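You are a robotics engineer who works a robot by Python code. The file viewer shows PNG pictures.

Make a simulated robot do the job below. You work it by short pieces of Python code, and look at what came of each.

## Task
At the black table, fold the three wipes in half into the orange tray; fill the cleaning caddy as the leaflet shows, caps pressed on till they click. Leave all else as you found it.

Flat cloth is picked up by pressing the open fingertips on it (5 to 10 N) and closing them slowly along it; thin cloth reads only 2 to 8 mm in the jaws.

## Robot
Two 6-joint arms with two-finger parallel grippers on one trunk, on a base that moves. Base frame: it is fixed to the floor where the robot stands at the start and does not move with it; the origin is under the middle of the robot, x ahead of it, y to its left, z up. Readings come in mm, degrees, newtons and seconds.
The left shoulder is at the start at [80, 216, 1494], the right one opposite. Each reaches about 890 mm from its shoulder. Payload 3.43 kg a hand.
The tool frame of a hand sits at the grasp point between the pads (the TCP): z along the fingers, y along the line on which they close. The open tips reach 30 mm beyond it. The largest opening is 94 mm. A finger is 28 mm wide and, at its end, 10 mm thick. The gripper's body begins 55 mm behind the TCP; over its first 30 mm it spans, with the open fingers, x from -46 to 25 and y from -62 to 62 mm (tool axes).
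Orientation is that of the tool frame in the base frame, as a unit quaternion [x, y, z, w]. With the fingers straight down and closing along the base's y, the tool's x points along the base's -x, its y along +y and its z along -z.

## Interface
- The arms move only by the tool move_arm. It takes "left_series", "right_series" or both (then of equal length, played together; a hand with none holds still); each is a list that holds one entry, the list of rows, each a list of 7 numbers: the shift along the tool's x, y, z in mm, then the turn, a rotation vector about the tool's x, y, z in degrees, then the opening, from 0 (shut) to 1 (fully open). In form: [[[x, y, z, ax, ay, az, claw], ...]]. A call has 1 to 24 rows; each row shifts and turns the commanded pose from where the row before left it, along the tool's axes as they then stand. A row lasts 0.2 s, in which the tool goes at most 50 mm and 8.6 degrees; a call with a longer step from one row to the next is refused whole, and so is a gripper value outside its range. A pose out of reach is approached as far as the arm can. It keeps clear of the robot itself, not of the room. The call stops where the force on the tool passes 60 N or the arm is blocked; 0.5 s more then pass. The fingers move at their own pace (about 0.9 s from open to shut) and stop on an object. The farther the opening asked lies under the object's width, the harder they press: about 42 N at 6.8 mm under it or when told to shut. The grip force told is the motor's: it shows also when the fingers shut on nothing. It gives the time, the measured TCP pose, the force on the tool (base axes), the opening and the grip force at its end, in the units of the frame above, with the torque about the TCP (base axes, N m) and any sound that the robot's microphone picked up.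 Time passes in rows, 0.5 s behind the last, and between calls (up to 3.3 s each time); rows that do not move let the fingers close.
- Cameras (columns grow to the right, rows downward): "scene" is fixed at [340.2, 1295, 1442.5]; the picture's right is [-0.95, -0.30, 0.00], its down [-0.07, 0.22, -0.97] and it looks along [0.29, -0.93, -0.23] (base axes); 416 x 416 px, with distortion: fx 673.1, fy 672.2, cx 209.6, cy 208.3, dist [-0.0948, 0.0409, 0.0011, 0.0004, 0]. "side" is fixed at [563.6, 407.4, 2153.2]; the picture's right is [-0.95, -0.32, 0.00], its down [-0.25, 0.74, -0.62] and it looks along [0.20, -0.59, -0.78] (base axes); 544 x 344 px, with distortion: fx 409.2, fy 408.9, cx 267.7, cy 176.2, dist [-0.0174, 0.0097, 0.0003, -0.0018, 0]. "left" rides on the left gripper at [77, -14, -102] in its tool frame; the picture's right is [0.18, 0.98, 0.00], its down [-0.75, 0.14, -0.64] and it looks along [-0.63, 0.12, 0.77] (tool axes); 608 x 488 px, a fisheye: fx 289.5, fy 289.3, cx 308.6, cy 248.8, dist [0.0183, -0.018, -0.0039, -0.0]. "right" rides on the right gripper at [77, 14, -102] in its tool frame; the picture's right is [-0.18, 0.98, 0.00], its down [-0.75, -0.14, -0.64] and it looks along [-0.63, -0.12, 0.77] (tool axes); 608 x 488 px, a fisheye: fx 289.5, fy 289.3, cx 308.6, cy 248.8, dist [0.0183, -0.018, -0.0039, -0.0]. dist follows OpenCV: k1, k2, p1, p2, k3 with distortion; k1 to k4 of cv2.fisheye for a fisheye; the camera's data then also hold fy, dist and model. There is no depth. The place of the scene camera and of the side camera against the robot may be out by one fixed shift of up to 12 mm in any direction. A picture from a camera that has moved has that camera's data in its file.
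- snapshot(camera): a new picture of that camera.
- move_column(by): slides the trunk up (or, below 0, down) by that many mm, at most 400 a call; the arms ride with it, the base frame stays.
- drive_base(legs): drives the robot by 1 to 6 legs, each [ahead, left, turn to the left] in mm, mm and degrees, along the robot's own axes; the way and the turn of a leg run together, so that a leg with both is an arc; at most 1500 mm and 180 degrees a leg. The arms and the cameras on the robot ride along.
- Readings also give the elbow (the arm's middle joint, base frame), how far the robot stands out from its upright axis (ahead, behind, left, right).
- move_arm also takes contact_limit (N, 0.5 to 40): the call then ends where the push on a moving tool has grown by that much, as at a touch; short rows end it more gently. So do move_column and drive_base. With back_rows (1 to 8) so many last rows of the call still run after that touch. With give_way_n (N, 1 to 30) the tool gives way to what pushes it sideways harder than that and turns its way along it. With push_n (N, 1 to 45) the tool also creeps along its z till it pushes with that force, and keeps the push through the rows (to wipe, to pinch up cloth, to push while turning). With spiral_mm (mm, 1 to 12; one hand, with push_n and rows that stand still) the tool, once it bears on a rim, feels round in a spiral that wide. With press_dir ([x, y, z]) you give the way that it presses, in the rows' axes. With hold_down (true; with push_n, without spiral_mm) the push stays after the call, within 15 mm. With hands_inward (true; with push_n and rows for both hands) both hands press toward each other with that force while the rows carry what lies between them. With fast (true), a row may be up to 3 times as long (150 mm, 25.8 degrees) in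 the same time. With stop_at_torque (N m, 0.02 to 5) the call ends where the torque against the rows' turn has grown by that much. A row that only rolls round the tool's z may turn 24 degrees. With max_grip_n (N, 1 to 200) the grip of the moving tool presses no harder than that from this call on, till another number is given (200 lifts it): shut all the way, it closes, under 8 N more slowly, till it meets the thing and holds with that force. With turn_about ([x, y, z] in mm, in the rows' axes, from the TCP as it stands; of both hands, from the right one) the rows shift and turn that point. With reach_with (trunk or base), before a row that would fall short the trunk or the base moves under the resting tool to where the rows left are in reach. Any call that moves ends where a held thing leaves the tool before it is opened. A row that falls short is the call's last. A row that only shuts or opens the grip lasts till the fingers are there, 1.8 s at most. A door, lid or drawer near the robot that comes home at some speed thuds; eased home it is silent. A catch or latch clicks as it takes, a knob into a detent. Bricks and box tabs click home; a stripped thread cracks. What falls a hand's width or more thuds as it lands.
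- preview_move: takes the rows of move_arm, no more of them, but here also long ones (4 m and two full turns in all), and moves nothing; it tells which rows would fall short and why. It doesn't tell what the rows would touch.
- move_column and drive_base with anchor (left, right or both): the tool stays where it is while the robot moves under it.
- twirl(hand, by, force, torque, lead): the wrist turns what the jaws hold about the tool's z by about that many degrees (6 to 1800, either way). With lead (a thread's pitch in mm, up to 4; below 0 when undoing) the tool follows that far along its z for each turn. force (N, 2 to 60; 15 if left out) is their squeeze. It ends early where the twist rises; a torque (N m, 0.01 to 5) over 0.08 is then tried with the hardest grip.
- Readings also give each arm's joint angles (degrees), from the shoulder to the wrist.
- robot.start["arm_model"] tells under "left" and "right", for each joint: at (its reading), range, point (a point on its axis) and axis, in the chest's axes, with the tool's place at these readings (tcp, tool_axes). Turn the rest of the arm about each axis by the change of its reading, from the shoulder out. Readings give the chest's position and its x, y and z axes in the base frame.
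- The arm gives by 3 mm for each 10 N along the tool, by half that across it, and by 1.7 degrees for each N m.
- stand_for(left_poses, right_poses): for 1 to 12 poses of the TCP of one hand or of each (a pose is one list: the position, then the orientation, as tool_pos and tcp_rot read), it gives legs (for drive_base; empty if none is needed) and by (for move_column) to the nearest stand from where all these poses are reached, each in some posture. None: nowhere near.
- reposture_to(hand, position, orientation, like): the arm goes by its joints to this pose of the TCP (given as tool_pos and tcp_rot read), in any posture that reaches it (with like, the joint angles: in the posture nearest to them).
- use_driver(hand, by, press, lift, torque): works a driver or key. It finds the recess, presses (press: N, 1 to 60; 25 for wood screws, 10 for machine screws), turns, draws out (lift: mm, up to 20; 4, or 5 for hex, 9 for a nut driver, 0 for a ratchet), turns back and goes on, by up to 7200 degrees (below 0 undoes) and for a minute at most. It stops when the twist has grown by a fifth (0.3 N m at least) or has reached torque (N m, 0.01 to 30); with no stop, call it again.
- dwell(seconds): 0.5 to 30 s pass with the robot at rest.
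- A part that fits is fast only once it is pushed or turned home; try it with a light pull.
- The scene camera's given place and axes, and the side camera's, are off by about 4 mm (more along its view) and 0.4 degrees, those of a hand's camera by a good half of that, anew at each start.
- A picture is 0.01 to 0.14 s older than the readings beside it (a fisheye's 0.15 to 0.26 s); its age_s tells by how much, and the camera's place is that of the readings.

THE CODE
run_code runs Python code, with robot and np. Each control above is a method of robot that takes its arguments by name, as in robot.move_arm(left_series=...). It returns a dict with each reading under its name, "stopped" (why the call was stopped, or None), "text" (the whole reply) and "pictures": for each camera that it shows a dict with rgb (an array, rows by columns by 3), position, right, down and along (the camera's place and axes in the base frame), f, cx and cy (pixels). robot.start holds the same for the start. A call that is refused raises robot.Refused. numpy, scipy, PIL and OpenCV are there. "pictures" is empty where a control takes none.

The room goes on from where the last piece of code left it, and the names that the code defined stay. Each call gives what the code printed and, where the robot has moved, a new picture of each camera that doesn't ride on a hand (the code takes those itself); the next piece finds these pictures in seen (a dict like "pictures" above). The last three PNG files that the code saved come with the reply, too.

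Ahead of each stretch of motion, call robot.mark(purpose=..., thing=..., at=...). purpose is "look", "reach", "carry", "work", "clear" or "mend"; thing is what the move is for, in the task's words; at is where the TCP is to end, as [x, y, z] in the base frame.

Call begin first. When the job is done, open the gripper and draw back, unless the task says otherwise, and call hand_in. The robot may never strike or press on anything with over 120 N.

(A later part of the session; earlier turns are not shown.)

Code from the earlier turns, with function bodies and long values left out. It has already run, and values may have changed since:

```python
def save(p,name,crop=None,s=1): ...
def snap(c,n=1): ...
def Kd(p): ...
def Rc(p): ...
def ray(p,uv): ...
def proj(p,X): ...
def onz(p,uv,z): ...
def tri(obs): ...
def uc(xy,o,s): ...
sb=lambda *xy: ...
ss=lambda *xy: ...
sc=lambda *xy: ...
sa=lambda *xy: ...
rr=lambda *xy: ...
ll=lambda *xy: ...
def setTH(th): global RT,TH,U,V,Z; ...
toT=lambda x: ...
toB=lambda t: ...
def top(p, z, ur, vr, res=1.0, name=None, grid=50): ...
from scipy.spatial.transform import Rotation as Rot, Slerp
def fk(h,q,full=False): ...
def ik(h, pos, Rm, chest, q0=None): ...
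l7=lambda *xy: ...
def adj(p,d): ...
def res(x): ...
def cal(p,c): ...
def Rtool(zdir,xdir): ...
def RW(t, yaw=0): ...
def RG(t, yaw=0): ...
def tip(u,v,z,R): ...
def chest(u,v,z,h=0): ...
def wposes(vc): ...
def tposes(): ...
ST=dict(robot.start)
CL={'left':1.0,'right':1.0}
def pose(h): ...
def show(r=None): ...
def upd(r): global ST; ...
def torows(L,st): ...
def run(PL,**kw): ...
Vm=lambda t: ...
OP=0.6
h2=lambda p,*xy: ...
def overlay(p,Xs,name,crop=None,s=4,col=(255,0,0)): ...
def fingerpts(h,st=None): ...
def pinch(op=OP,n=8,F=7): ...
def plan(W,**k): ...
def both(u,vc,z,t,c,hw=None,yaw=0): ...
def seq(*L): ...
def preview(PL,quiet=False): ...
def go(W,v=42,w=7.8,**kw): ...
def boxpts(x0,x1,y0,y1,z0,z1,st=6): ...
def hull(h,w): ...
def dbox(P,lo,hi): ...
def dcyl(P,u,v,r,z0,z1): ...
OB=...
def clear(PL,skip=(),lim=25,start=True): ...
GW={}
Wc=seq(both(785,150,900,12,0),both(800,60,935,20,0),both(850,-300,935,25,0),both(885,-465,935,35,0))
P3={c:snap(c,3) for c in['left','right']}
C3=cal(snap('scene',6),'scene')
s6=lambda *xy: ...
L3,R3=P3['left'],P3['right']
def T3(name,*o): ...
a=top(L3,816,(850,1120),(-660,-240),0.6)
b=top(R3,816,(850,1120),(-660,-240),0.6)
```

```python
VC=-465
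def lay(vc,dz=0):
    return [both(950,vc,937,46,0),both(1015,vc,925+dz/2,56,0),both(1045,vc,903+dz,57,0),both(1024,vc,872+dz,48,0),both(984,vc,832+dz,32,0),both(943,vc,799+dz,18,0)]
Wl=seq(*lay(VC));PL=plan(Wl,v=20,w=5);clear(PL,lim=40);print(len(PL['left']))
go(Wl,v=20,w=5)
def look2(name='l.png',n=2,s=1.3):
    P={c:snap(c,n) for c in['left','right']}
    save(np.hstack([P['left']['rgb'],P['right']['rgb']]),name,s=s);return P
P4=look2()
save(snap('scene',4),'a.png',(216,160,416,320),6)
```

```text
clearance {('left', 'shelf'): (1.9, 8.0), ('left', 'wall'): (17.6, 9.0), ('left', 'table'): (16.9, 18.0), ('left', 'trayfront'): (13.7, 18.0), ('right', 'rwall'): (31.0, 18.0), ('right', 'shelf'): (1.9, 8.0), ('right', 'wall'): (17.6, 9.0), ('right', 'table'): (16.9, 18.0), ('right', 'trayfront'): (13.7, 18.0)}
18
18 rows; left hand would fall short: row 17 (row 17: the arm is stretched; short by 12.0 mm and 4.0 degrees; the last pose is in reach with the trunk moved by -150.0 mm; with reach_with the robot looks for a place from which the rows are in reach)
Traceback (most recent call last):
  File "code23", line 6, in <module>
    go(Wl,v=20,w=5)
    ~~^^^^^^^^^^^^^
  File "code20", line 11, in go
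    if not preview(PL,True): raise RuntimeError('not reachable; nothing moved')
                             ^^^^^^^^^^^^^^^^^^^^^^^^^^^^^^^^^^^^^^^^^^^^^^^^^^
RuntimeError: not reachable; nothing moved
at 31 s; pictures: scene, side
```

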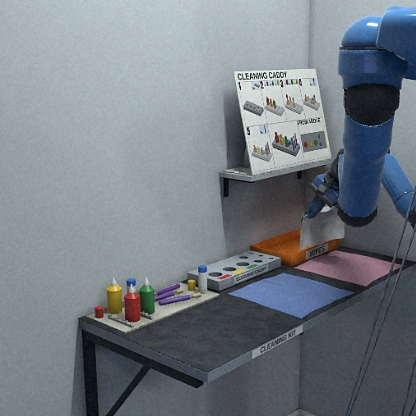

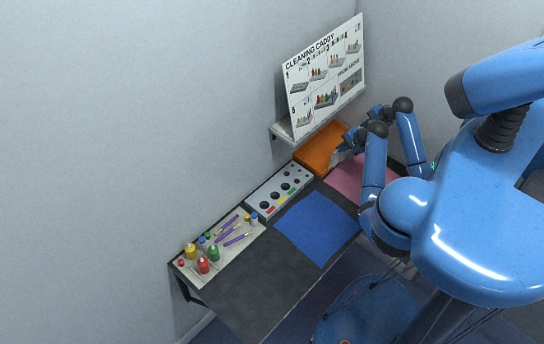

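```python
print(ST['stands out'])
upd(robot.drive_base(legs=[[0,-75,0]],anchor='both'));print(ST['stands out'])
def lay(vc,dz=0):
    return [both(935,vc,936,48,0),both(990,vc,915+dz/2,60,0),both(1045,vc,900+dz,63,0),both(1024,vc,872+dz,52,0),both(984,vc,832+dz,35,0),both(941,vc,798+dz,20,0)]
Wl=seq(*lay(VC));PL=plan(Wl,v=20,w=5.5);clear(PL,lim=40);preview(PL)
P4=look2()
```

```text
[520.0, 380.0, 380.0, 450.0]
t 33.6 stopped: None
  left tcpT [ 867.1 -378.3  959. ] tipT [ 884.4 -378.3  934.5] zdir [0.575, 0.0, -0.818] F [ 0.6 -0.7  1.5] w 2.7 g 41.9 q [-51.3, 22.6, 0.0, 93.5, -26.6, -92.0, -45.8]
  right tcpT [ 869.7 -547.1  961.5] tipT [ 887.1 -547.2  937.1] zdir [0.58, -0.002, -0.815] F [-0.5  0.1  0.5] w 2.1 g 41.9 q [19.9, -0.2, 0.0, 125.1, 11.1, -91.0, 73.8]
  chestT [ 371.  -225.3 1340.2]
[520.0, 380.0, 370.0, 370.0]
clearance {('left', 'shelf'): (24.4, 8.0), ('left', 'wall'): (18.5, 9.0), ('left', 'table'): (15.6, 18.0), ('left', 'trayfront'): (10.5, 18.0), ('right', 'rwall'): (31.0, 18.0), ('right', 'shelf'): (24.4, 8.0), ('right', 'wall'): (18.5, 9.0), ('right', 'table'): (15.6, 18.0), ('right', 'trayfront'): (10.5, 18.0)}
18 rows; every row is in reach
Traceback (most recent call last):
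  File "code24", line 7, in <module>
    P4=look2()
       ^^^^^
NameError: name 'look2' is not defined
at 34 s; pictures: scene, side
```

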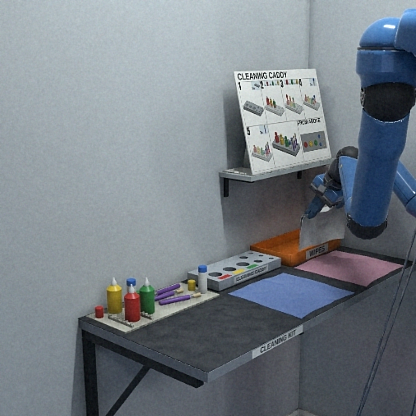

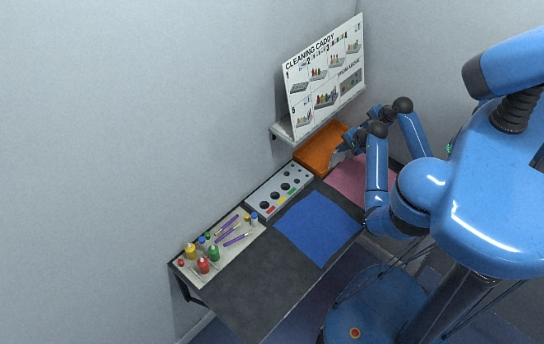

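```python
def look2(name='l.png',n=2,s=1.3):
    P={c:snap(c,n) for c in['left','right']}
    save(np.hstack([P['left']['rgb'],P['right']['rgb']]),name,s=s);return P
L=snap('left',2);print('check trayFL',toT(onz(L,uc((520,106),(0,0),2),816)[0]),np.abs(L['rgb'][:100].astype(int)-L3['rgb'][:100]).mean())
go(Wl,v=20,w=5.5)
P4=look2()
save(snap('scene',4),'a.png',(216,160,416,320),6)
```

```text
check trayFL [ 904.8 -312.8  816. ] 11.144950657894737
t 38.1 stopped: None
  left tcpT [ 930.3 -381.2  826.7] tipT [ 940.7 -381.2  798.6] zdir [0.346, 0.0, -0.938] F [-0.4 -0.2  1.5] w 2.7 g 41.8 q [-42.5, 34.6, 0.0, 54.1, -13.9, -74.0, -45.7]
  right tcpT [ 930.7 -549.4  826.7] tipT [ 941.1 -549.3  798.5] zdir [0.344, 0.004, -0.939] F [-0.4  1.   1.1] w 2.1 g 41.4 q [15.3, 10.7, 0.0, 91.0, 5.3, -82.3, 75.3]
  > left joints allow a turn about the tool's z of: [120.0, -210.0]
  > right joints allow a turn about the tool's z of: [90.0, -240.0]
  chestT [ 371.  -226.  1340.2]
  err left [-0.4 -0.2  0.5] 0.26
  err right [ 0.  -0.4  0.5] 0.27
at 38 s; pictures: scene, side, l.png, a.png
```

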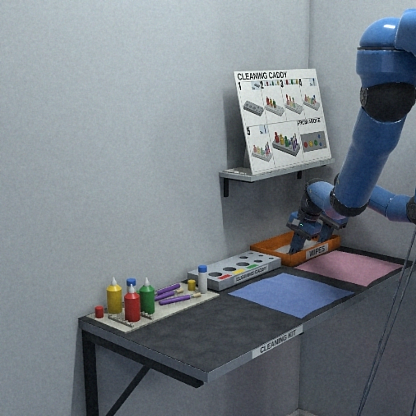

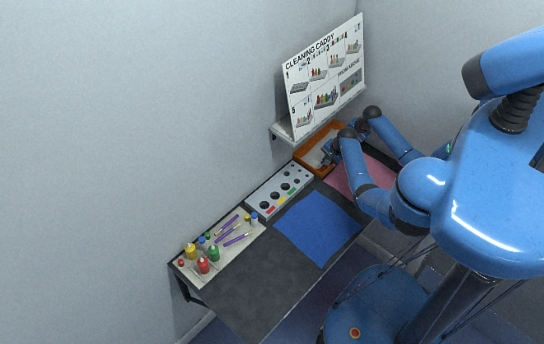

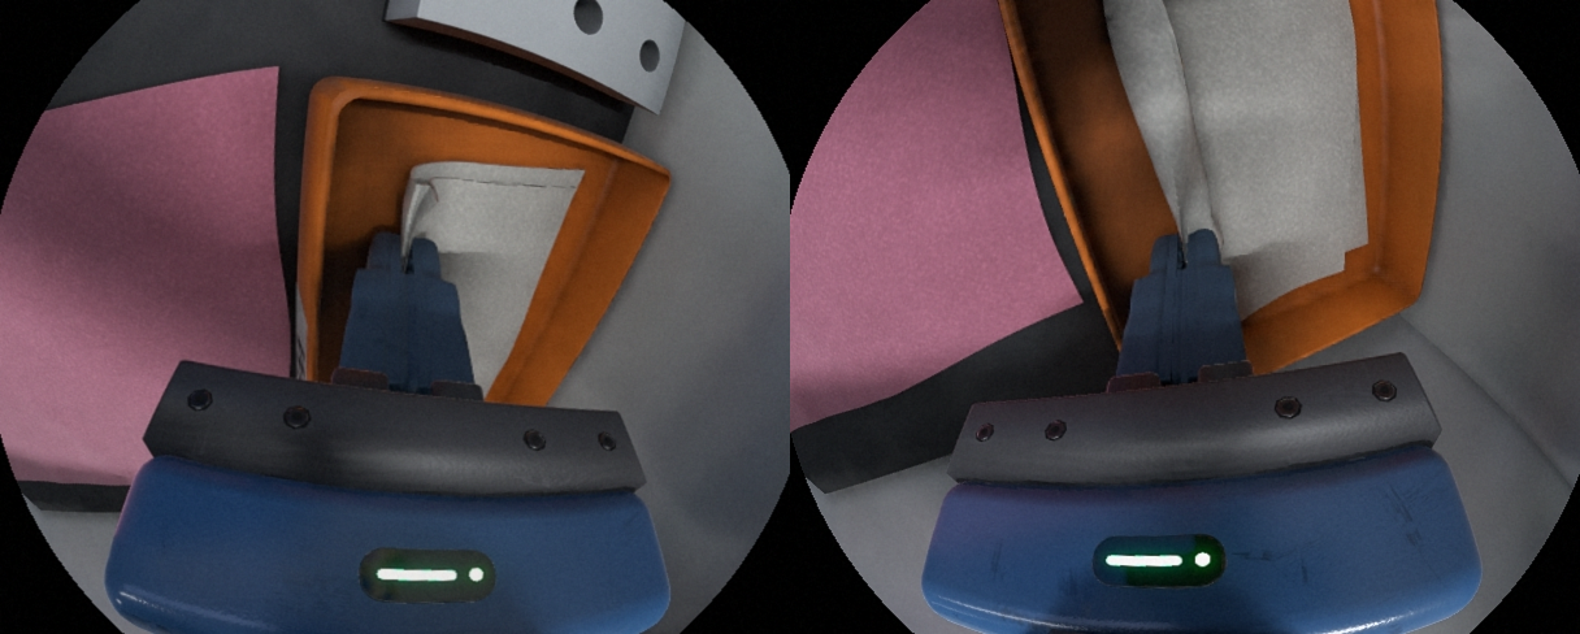

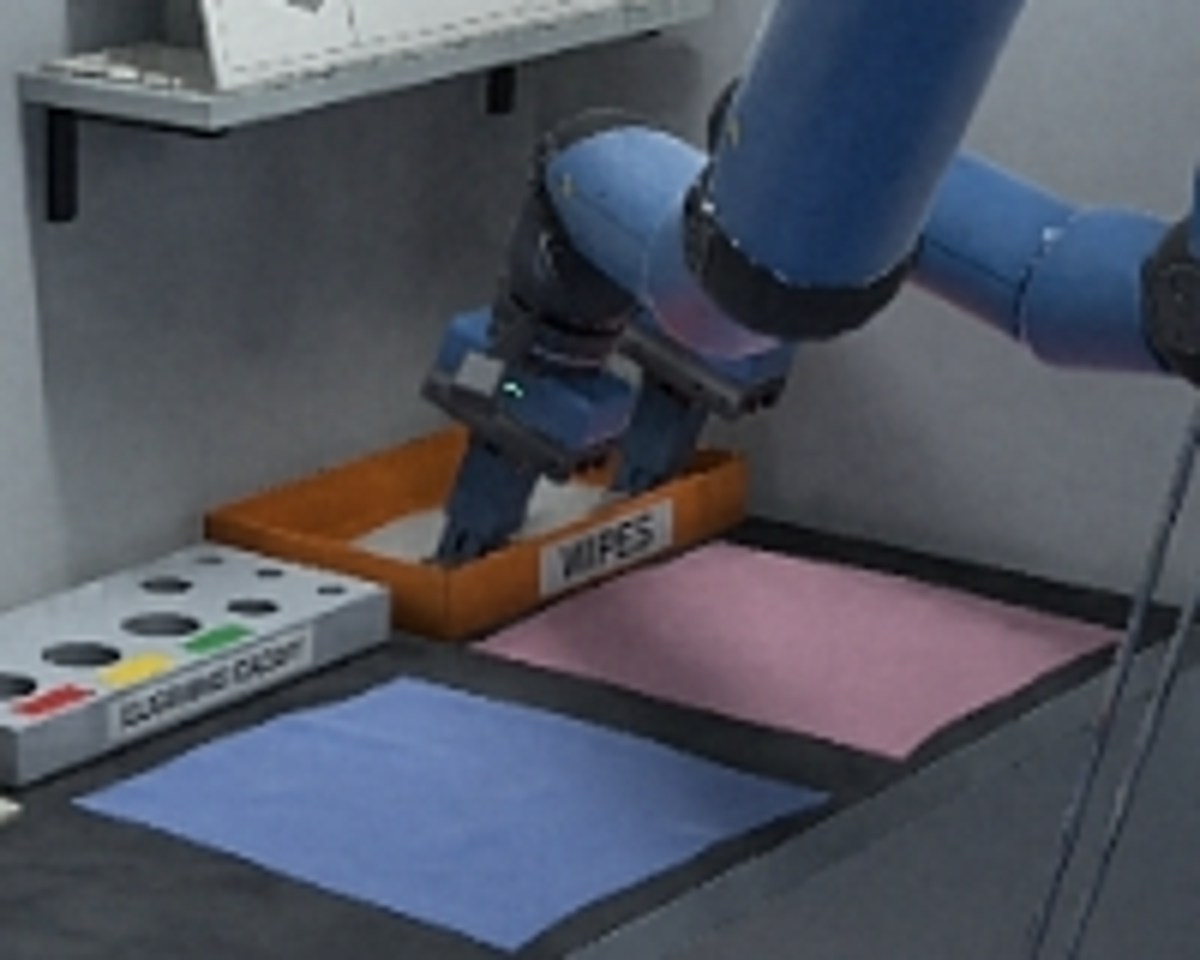

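```python
def release(c=0.15):
    r=upd(robot.move_arm(left_series=[[[0,0,0,0,0,0,c]]],right_series=[[[0,0,0,0,0,0,c]]]));CL['left']=CL['right']=c;return r
Wn=seq(both(929,VC,835,20,.15),both(895,VC+3,855,15,.15),both(800,-442,830,3,.6),both(769,-437,795,0,.6))
CL['left']=CL['right']=.15;PL=plan(Wn,v=30);clear(PL,lim=20);CL['left']=CL['right']=0
if preview(PL):
    robot.mark(purpose='clear',thing='white wipe',at=toB([900,VC,880]).tolist())
    release()
    robot.mark(purpose='reach',thing='pink wipe',at=toB([769,-437,811]).tolist())
    go(Wn,v=30)
P5=look2()
S=cal(snap('side',6),'side');top(S,783,(600,1120),(-680,50),0.6,'a.png');
```

```text
clearance {('left', 'table'): (13.6, 0.0), ('left', 'trayfront'): (3.2, 0.0), ('right', 'table'): (13.6, 0.0), ('right', 'trayfront'): (3.6, 0.0)}
9 rows; every row is in reach
t 38.8 stopped: None
  left tcpT [ 930.4 -381.2  826.3] tipT [ 940.7 -381.2  798.1] zdir [0.344, -0.0, -0.939] F [-0.9  0.5  1.6] w 13.7 g 0.1 q [-42.5, 34.7, 0.0, 53.9, -13.9, -73.9, -45.7]
  right tcpT [ 930.5 -549.1  826.1] tipT [ 940.8 -549.   797.9] zdir [0.344, 0.004, -0.939] F [-1.9  0.5  0.7] w 14.1 g 0.1 q [15.3, 10.7, 0.0, 91.0, 5.3, -82.2, 75.3]
  > left joints allow a turn about the tool's z of: [120.0, -210.0]
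  > right joints allow a turn about the tool's z of: [90.0, -240.0]
  chestT [ 371.  -225.8 1340.2]
t 41.1 stopped: None
  left tcpT [ 769.2 -353.4  825.4] tipT [ 769.2 -353.4  795.4] zdir [0.0, 0.0, -1.0] F [ 0.4 -0.5  1.7] w 55.9 g 0.1 q [-47.4, 18.6, 0.0, 82.1, 0.0, -100.6, -43.1]
  right tcpT [ 768.5 -521.4  825.4] tipT [ 768.3 -521.4  795.4] zdir [-0.006, -0.001, -1.0] F [-1.1  0.6 -0.1] w 56.4 g 0.1 q [14.5, -3.9, 0.0, 110.4, -0.2, -106.7, 75.9]
  > left joints allow a turn about the tool's z of: [130.0, -210.0]
  > right joints allow a turn about the tool's z of: [90.0, -240.0]
  chestT [ 371.  -225.8 1340.2]
  err left [ 0.2 -0.4  0.4] 0.21
  err right [-0.5 -0.4  0.4] 0.33
at 41 s; pictures: scene, side, l.png, a.png
```

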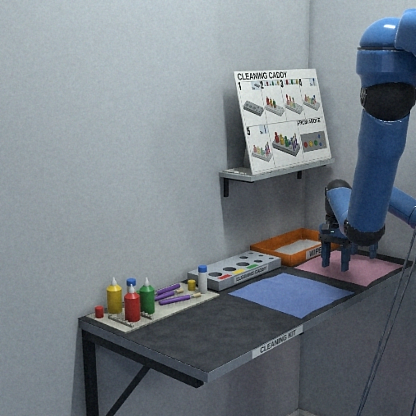

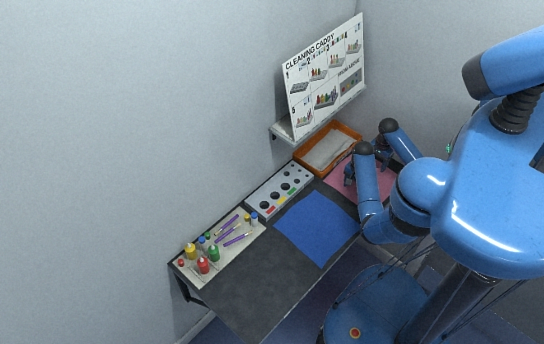

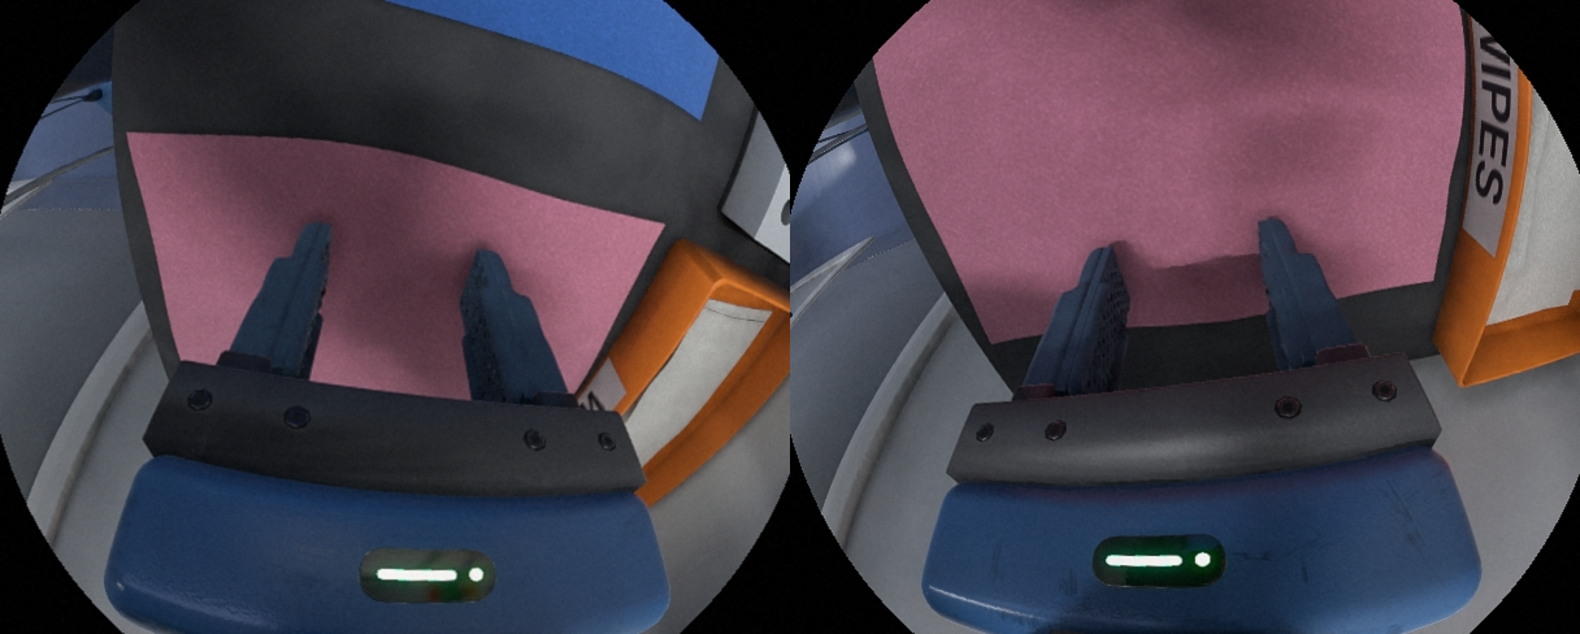

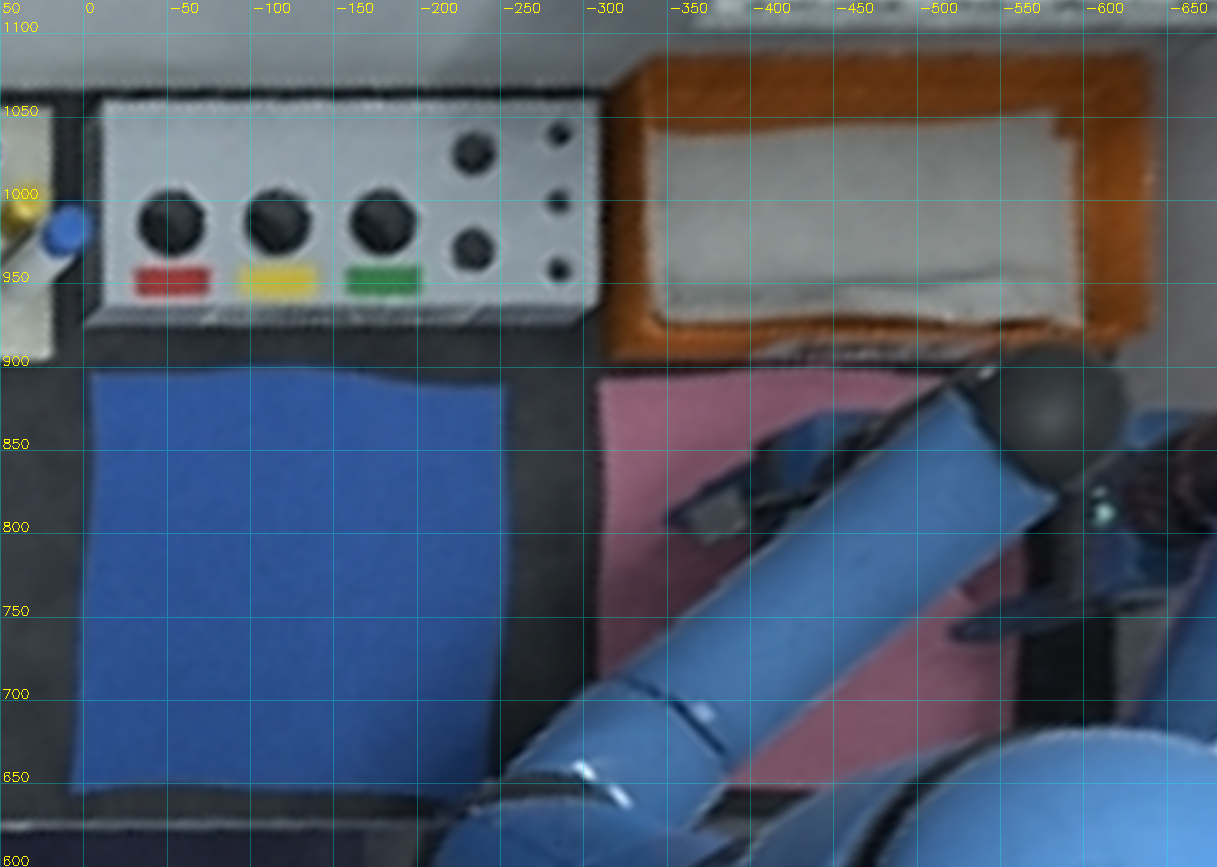

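```python
def hc(P,x,y,s=1.3):
    x=(x+.5)/s-.5;y=(y+.5)/s-.5
    return (P['left'],(x,y)) if x<608 else (P['right'],(x-608,y))
def onT(o,z): return toT(onz(o[0],o[1],z)[0])
cs=np.array([onT(hc(P5,*xy),779) for xy in[(127,132),(665,224),(990,345),(1435,280)]]);print(cs,cs.mean(0))
print('blue BR',onT(hc(P5,701,122),779))
a=top(P5['left'],779,(600,950),(-600,-200),0.6);b=top(P5['right'],779,(600,950),(-620,-400),0.6);save(np.hstack([a,b]),'a.png')
```

```text
[[ 637.5 -311.   779. ]
 [ 893.7 -311.   779. ]
 [ 637.  -560.6  779. ]
 [ 893.  -559.6  779. ]] [ 765.3 -435.5  779. ]
blue BR [ 889.8 -255.1  779. ]
at 41 s; pictures: a.png
```

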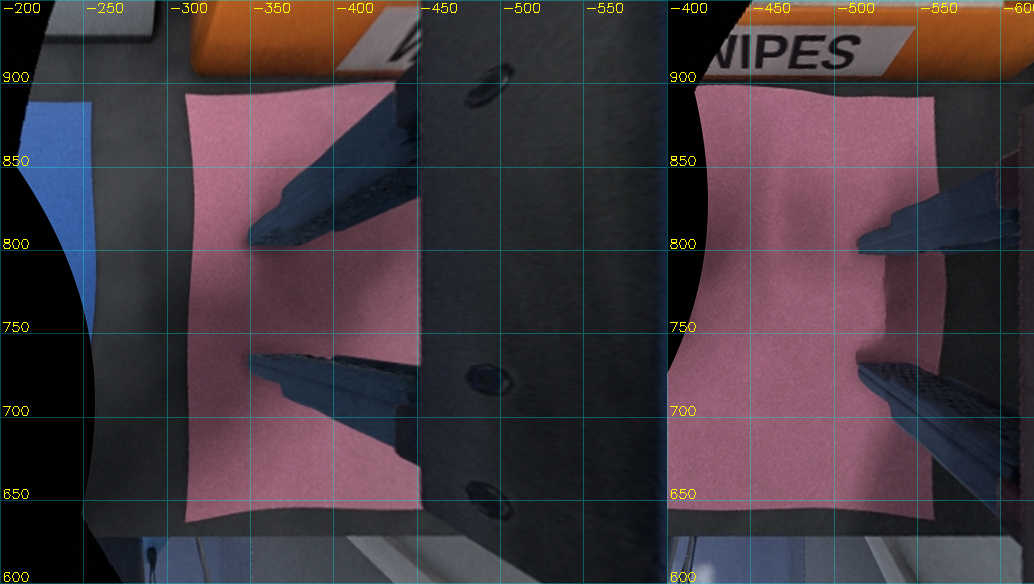

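```python
def pinch(op=OP,F=7):
    rows=[[0,0,0,0,0,0,op]]*2+[[0,0,0,0,0,0,c] for c in(.48,.36,.24,0.)]
    r=upd(robot.move_arm(left_series=[rows],right_series=[rows],push_n=F));CL['left']=CL['right']=0.;return r
go(seq(both(766.5,-437,782.5,0,.6)),v=20)
robot.mark(purpose='work',thing='pink wipe',at=toB([766.5,-437,811]).tolist())
pinch()
P5=look2()
```

```text
t 41.7 stopped: None
  left tcpT [ 766.6 -353.1  812.2] tipT [ 766.6 -353.1  782.2] zdir [0.0, 0.0, -1.0] F [-0.  -0.7  1.4] w 55.9 g 0.1 q [-47.6, 18.1, 0.0, 80.3, 0.0, -98.5, -42.4]
  right tcpT [ 766.6 -521.   811.9] tipT [ 766.4 -521.1  781.9] zdir [-0.006, -0.001, -1.0] F [-1.1  0.   1.9] w 56.4 g 0.2 q [14.5, -4.5, 0.0, 108.5, -0.1, -104.3, 75.9]
  > left joints allow a turn about the tool's z of: [130.0, -210.0]
  > right joints allow a turn about the tool's z of: [90.0, -240.0]
  chestT [ 370.8 -225.8 1340.2]
  err left [ 0.1 -0.1 -0.3] 0.3
  err right [ 0.1 -0.  -0.6] 0.33
t 45.7 stopped: None
  left tcpT [ 766.8 -353.4  810.9] tipT [ 766.9 -353.5  780.9] zdir [0.002, -0.004, -1.0] F [ 0.9 -1.1  7.3] w 2.7 g 41.8 q [-47.6, 18.1, 0.0, 80.0, 0.0, -97.9, -42.3]
  right tcpT [ 767.3 -519.2  811.6] tipT [ 767.5 -519.1  781.6] zdir [0.008, 0.002, -1.0] F [0.4 2.5 9.2] w 2.3 g 42.5 q [14.5, -4.8, 0.0, 108.7, 0.3, -103.4, 75.8]
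  > left joints allow a turn about the tool's z of: [130.0, -210.0]
  > right joints allow a turn about the tool's z of: [90.0, -240.0]
  chestT [ 370.1 -224.9 1340.3]
at 46 s; pictures: scene, side, l.png
```

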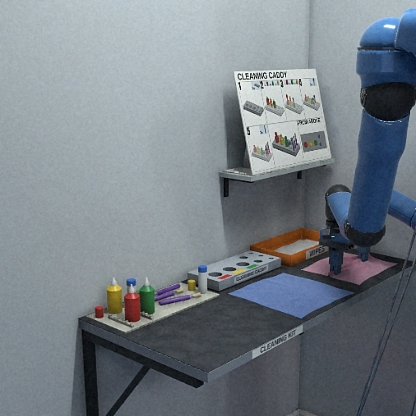

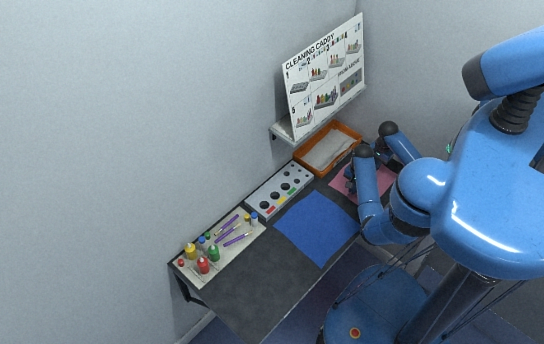

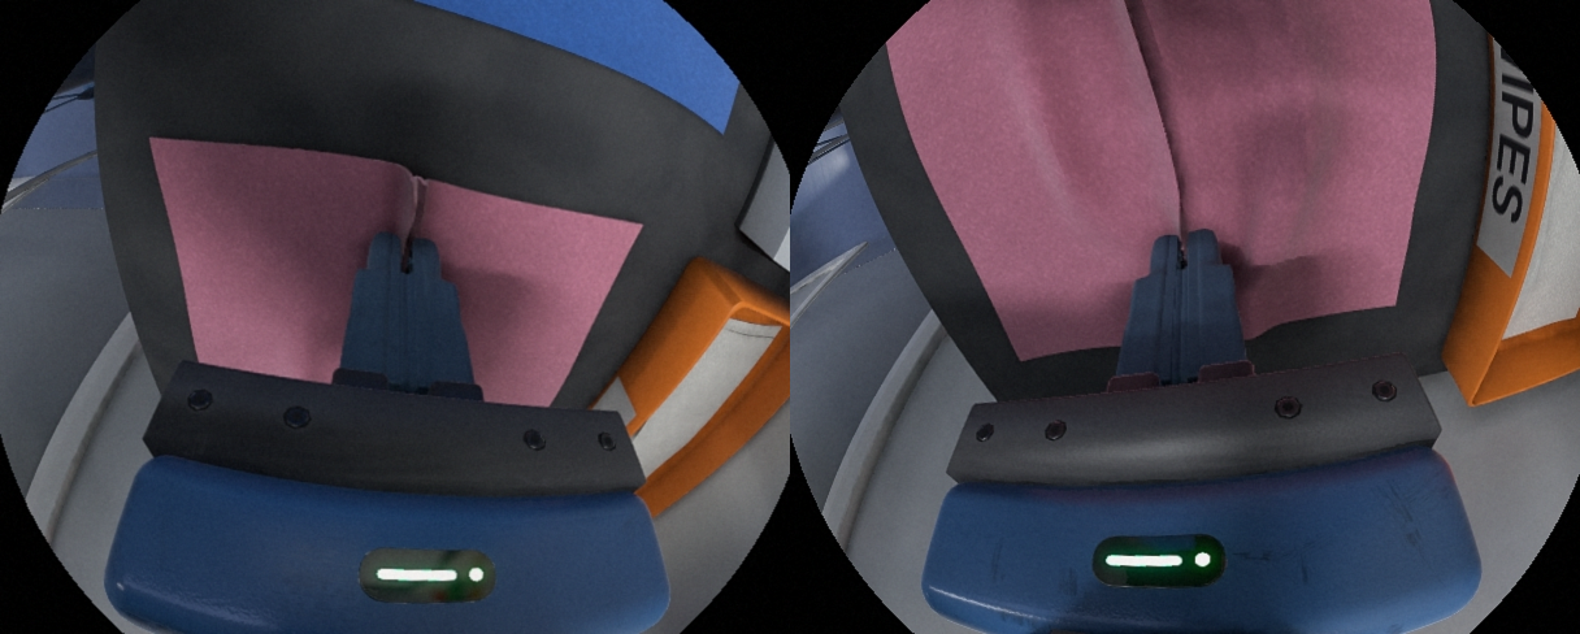

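```python
VC=-463;HW=83.5
robot.mark(purpose='carry',thing='pink wipe',at=toB([931,VC,830]).tolist())
Wc=seq(both(769,-437,825,0,0),both(785,-440,880,10,0),both(830,-452,922,24,0),both(885,VC,937,37,0))
clear(plan(Wc,v=30),skip=('table',));go(Wc,v=30)
P5=look2();save(snap('scene',4),'a.png',(216,160,416,320),6)
```

```text
clearance {}
t 48.0 stopped: None
  left tcpT [ 866.7 -380.3  958.3] tipT [ 884.6 -380.3  934.2] zdir [0.597, 0.002, -0.802] F [-0.9 -1.8  1.5] w 2.7 g 42.1 q [-51.8, 22.2, 0.0, 93.5, -27.9, -90.8, -45.4]
  right tcpT [ 868.1 -546.9  957.9] tipT [ 885.9 -546.9  933.8] zdir [0.595, -0.001, -0.804] F [-1.9  2.4  0.5] w 2.3 g 41.9 q [20.1, -1.4, 0.0, 125.3, 11.5, -89.0, 73.6]
  > left joints allow a turn about the tool's z of: [120.0, -210.0]
  > right joints allow a turn about the tool's z of: [90.0, -240.0]
  chestT [ 371.1 -225.9 1340.2]
  err left [-0.2 -0.8 -2.7] 0.41
  err right [ 1.1 -0.4 -3.1] 0.54
at 49 s; pictures: scene, side, l.png, a.png
```

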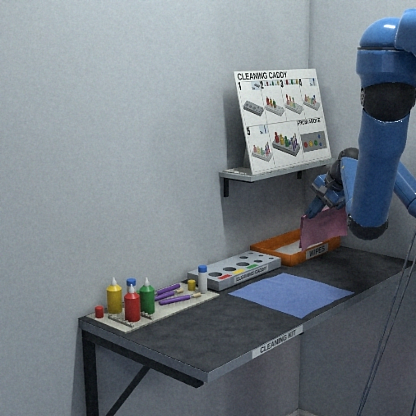

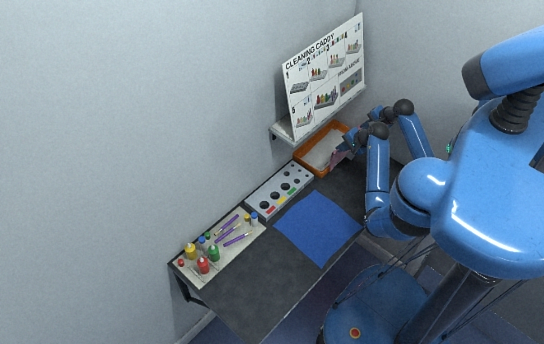

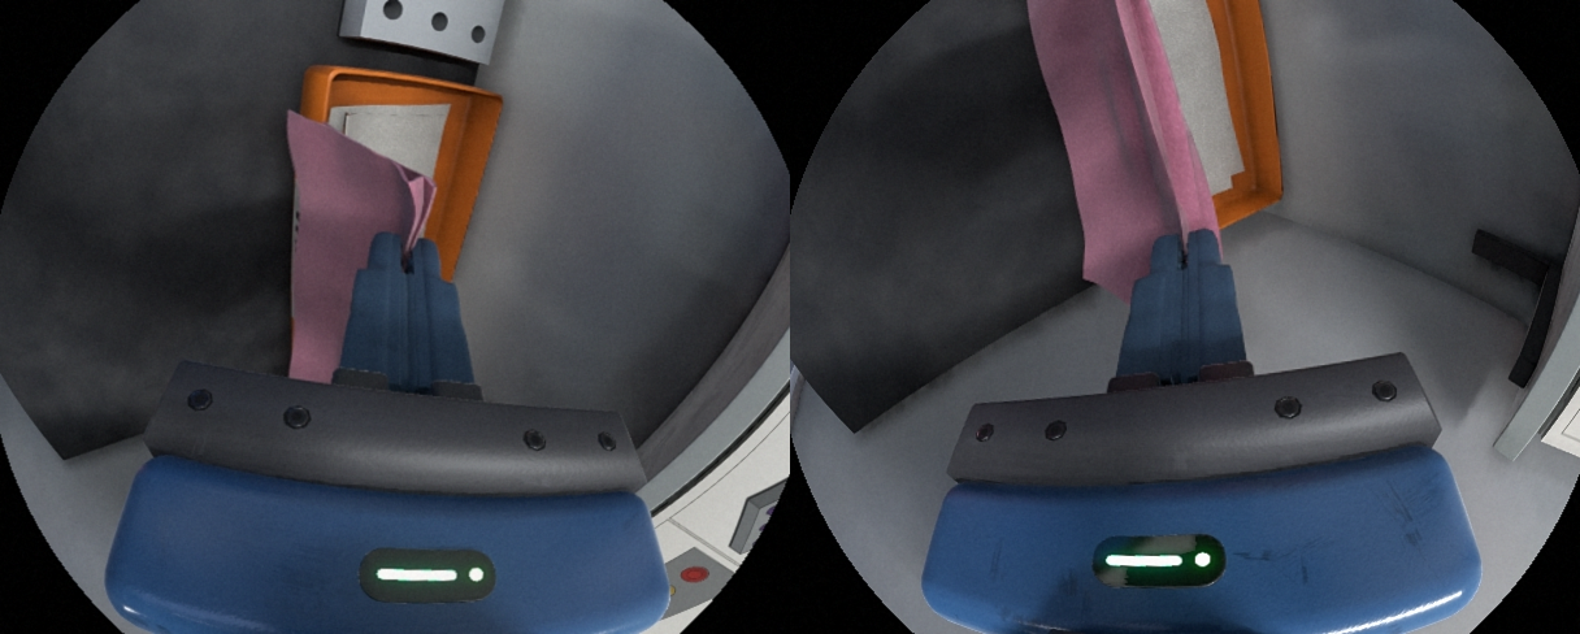

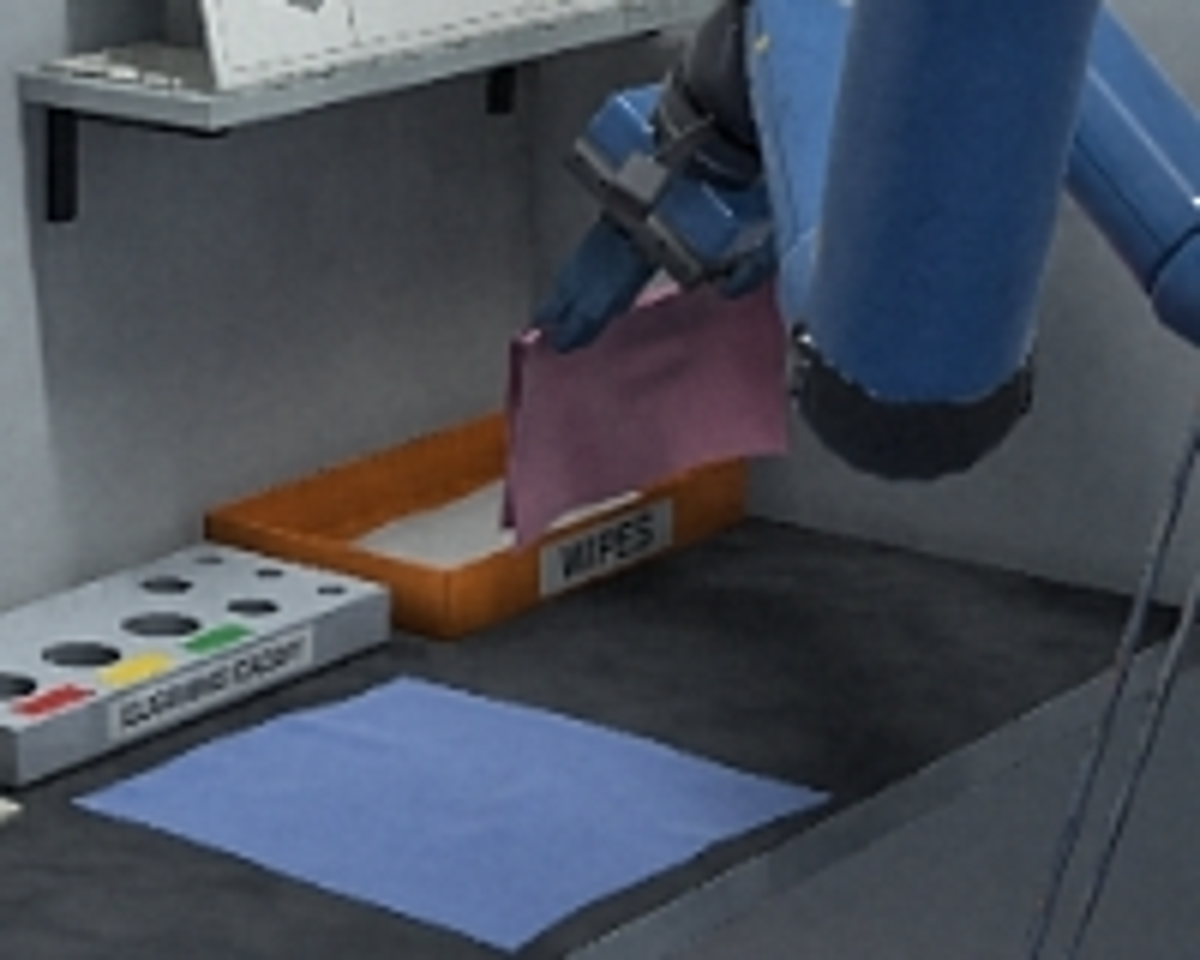

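```python
Wl=seq(*lay(VC,6));clear(plan(Wl,v=20,w=5.5))
go(Wl,v=20,w=5.5)
P4=look2()
S=cal(snap('side',6),'side');top(S,779,(600,1120),(-680,50),0.6,'a.png');
```

```text
clearance {('left', 'shelf'): (19.9, 8.0), ('left', 'wall'): (19.0, 9.0), ('left', 'trayfront'): (12.6, 18.0), ('left', 'table'): (21.6, 18.0), ('right', 'shelf'): (19.9, 8.0), ('right', 'wall'): (19.0, 9.0), ('right', 'trayfront'): (12.6, 18.0), ('right', 'table'): (21.6, 18.0)}
t 53.5 stopped: None
  left tcpT [ 931.3 -379.6  832.7] tipT [ 941.7 -379.7  804.6] zdir [0.346, -0.005, -0.938] F [ 1.  -1.7  1.4] w 2.7 g 42.5 q [-42.2, 34.2, 0.0, 56.0, -13.5, -75.1, -46.5]
  right tcpT [ 929.8 -546.7  831.4] tipT [ 940.2 -546.7  803.3] zdir [0.346, 0.001, -0.938] F [0.8 2.7 0.3] w 2.3 g 41.4 q [14.9, 10.4, 0.0, 92.2, 5.1, -83.0, 75.4]
  > left joints allow a turn about the tool's z of: [120.0, -210.0]
  > right joints allow a turn about the tool's z of: [90.0, -240.0]
  chestT [ 371.2 -225.8 1340.2]
  err left [ 0.6 -0.1  0.5] 0.43
  err right [-0.9 -0.2 -0.8] 0.3
at 53 s; pictures: scene, side, l.png, a.png
```

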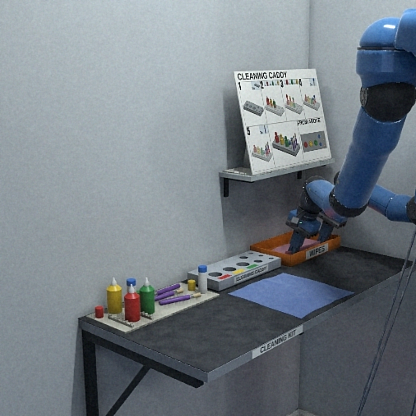

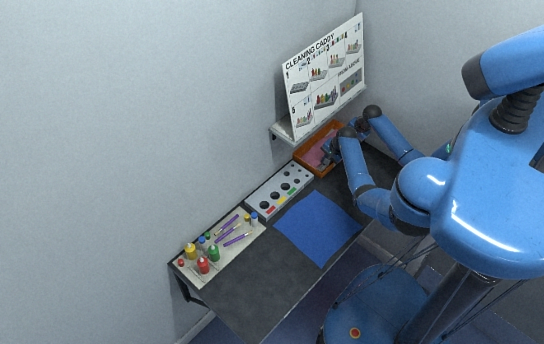

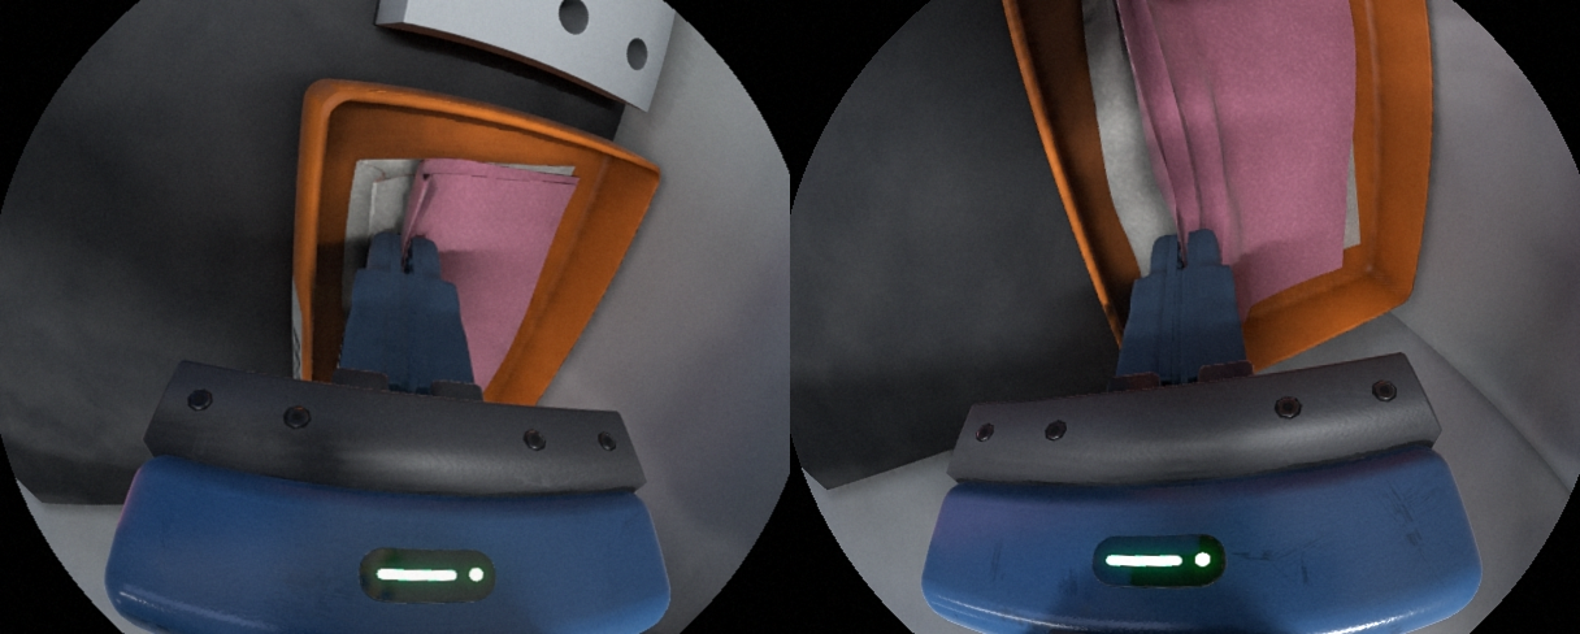

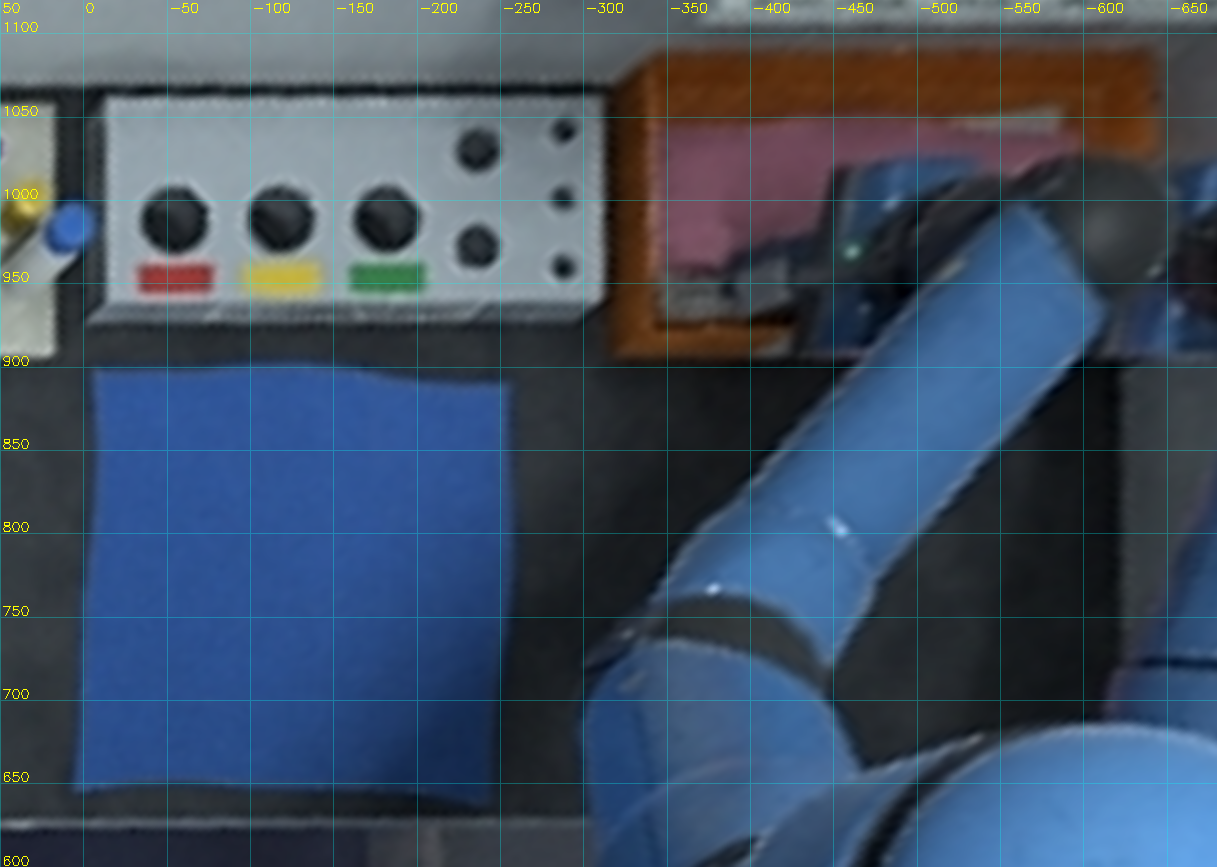

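```python
HW=84
Wn=seq(both(929,VC,840,20,.15),both(890,VC+15,860,15,.15),both(800,-300,840,4,.6,yaw=-1),both(767,-140,812,0,.6,yaw=-2),both(767,-126,796,0,.6,yaw=-2))
CL['left']=CL['right']=.15;PL=plan(Wn,v=36);clear(PL,lim=20);CL['left']=CL['right']=0
if preview(PL):
    robot.mark(purpose='clear',thing='pink wipe',at=toB([900,VC,880]).tolist())
    release()
    robot.mark(purpose='reach',thing='blue wipe',at=toB([767,-126,811]).tolist())
    go(Wn,v=36)
P5=look2()
S=cal(snap('side',6),'side');top(S,787,(850,1120),(-680,-250),0.4,'a.png');
```

```text
clearance {('left', 'table'): (17.0, 14.0), ('left', 'trayfront'): (6.3, 0.0), ('right', 'table'): (17.0, 14.0), ('right', 'trayfront'): (4.3, 0.0)}
14 rows; every row is in reach
t 54.3 stopped: None
  left tcpT [ 930.7 -378.6  831.8] tipT [ 941.  -378.8  803.6] zdir [0.343, -0.006, -0.939] F [-0.1  0.7  1.5] w 13.7 g 0.0 q [-42.2, 34.0, 0.0, 56.1, -13.5, -75.1, -46.6]
  right tcpT [ 930.5 -547.7  832.1] tipT [ 940.9 -547.7  804. ] zdir [0.348, -0.002, -0.938] F [-0.8 -0.6 -0.2] w 14.2 g 0.1 q [14.9, 10.6, 0.0, 92.1, 4.9, -83.0, 76.0]
  > left joints allow a turn about the tool's z of: [120.0, -210.0]
  > right joints allow a turn about the tool's z of: [90.0, -240.0]
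  chestT [ 370.9 -225.9 1340.2]
t 57.5 stopped: None
  left tcpT [767.9 -43.1 827.2] tipT [767.9 -43.  797.2] zdir [0.002, 0.003, -1.0] F [-0.  -0.4  1. ] w 56.2 g 0.0 q [-6.4, -5.1, 0.0, 111.9, -0.2, -106.7, -85.5]
  right tcpT [ 762.2 -209.9  826.3] tipT [ 762.2 -210.   796.3] zdir [-0.001, -0.004, -1.0] F [-1.6 -0.8  1.1] w 56.0 g 0.1 q [-36.5, 5.4, 0.0, 99.9, -0.2, -105.5, 128.7]
  > left joints allow a turn about the tool's z of: [80.0, -250.0]
  > right joints allow a turn about the tool's z of: [40.0, -300.0]
  chestT [ 371.1 -225.9 1340.2]
  err left [-2.1 -1.   1.2] 0.51
  err right [-1.8  0.1  0.3] 0.26
at 57 s; pictures: scene, side, l.png, a.png
```

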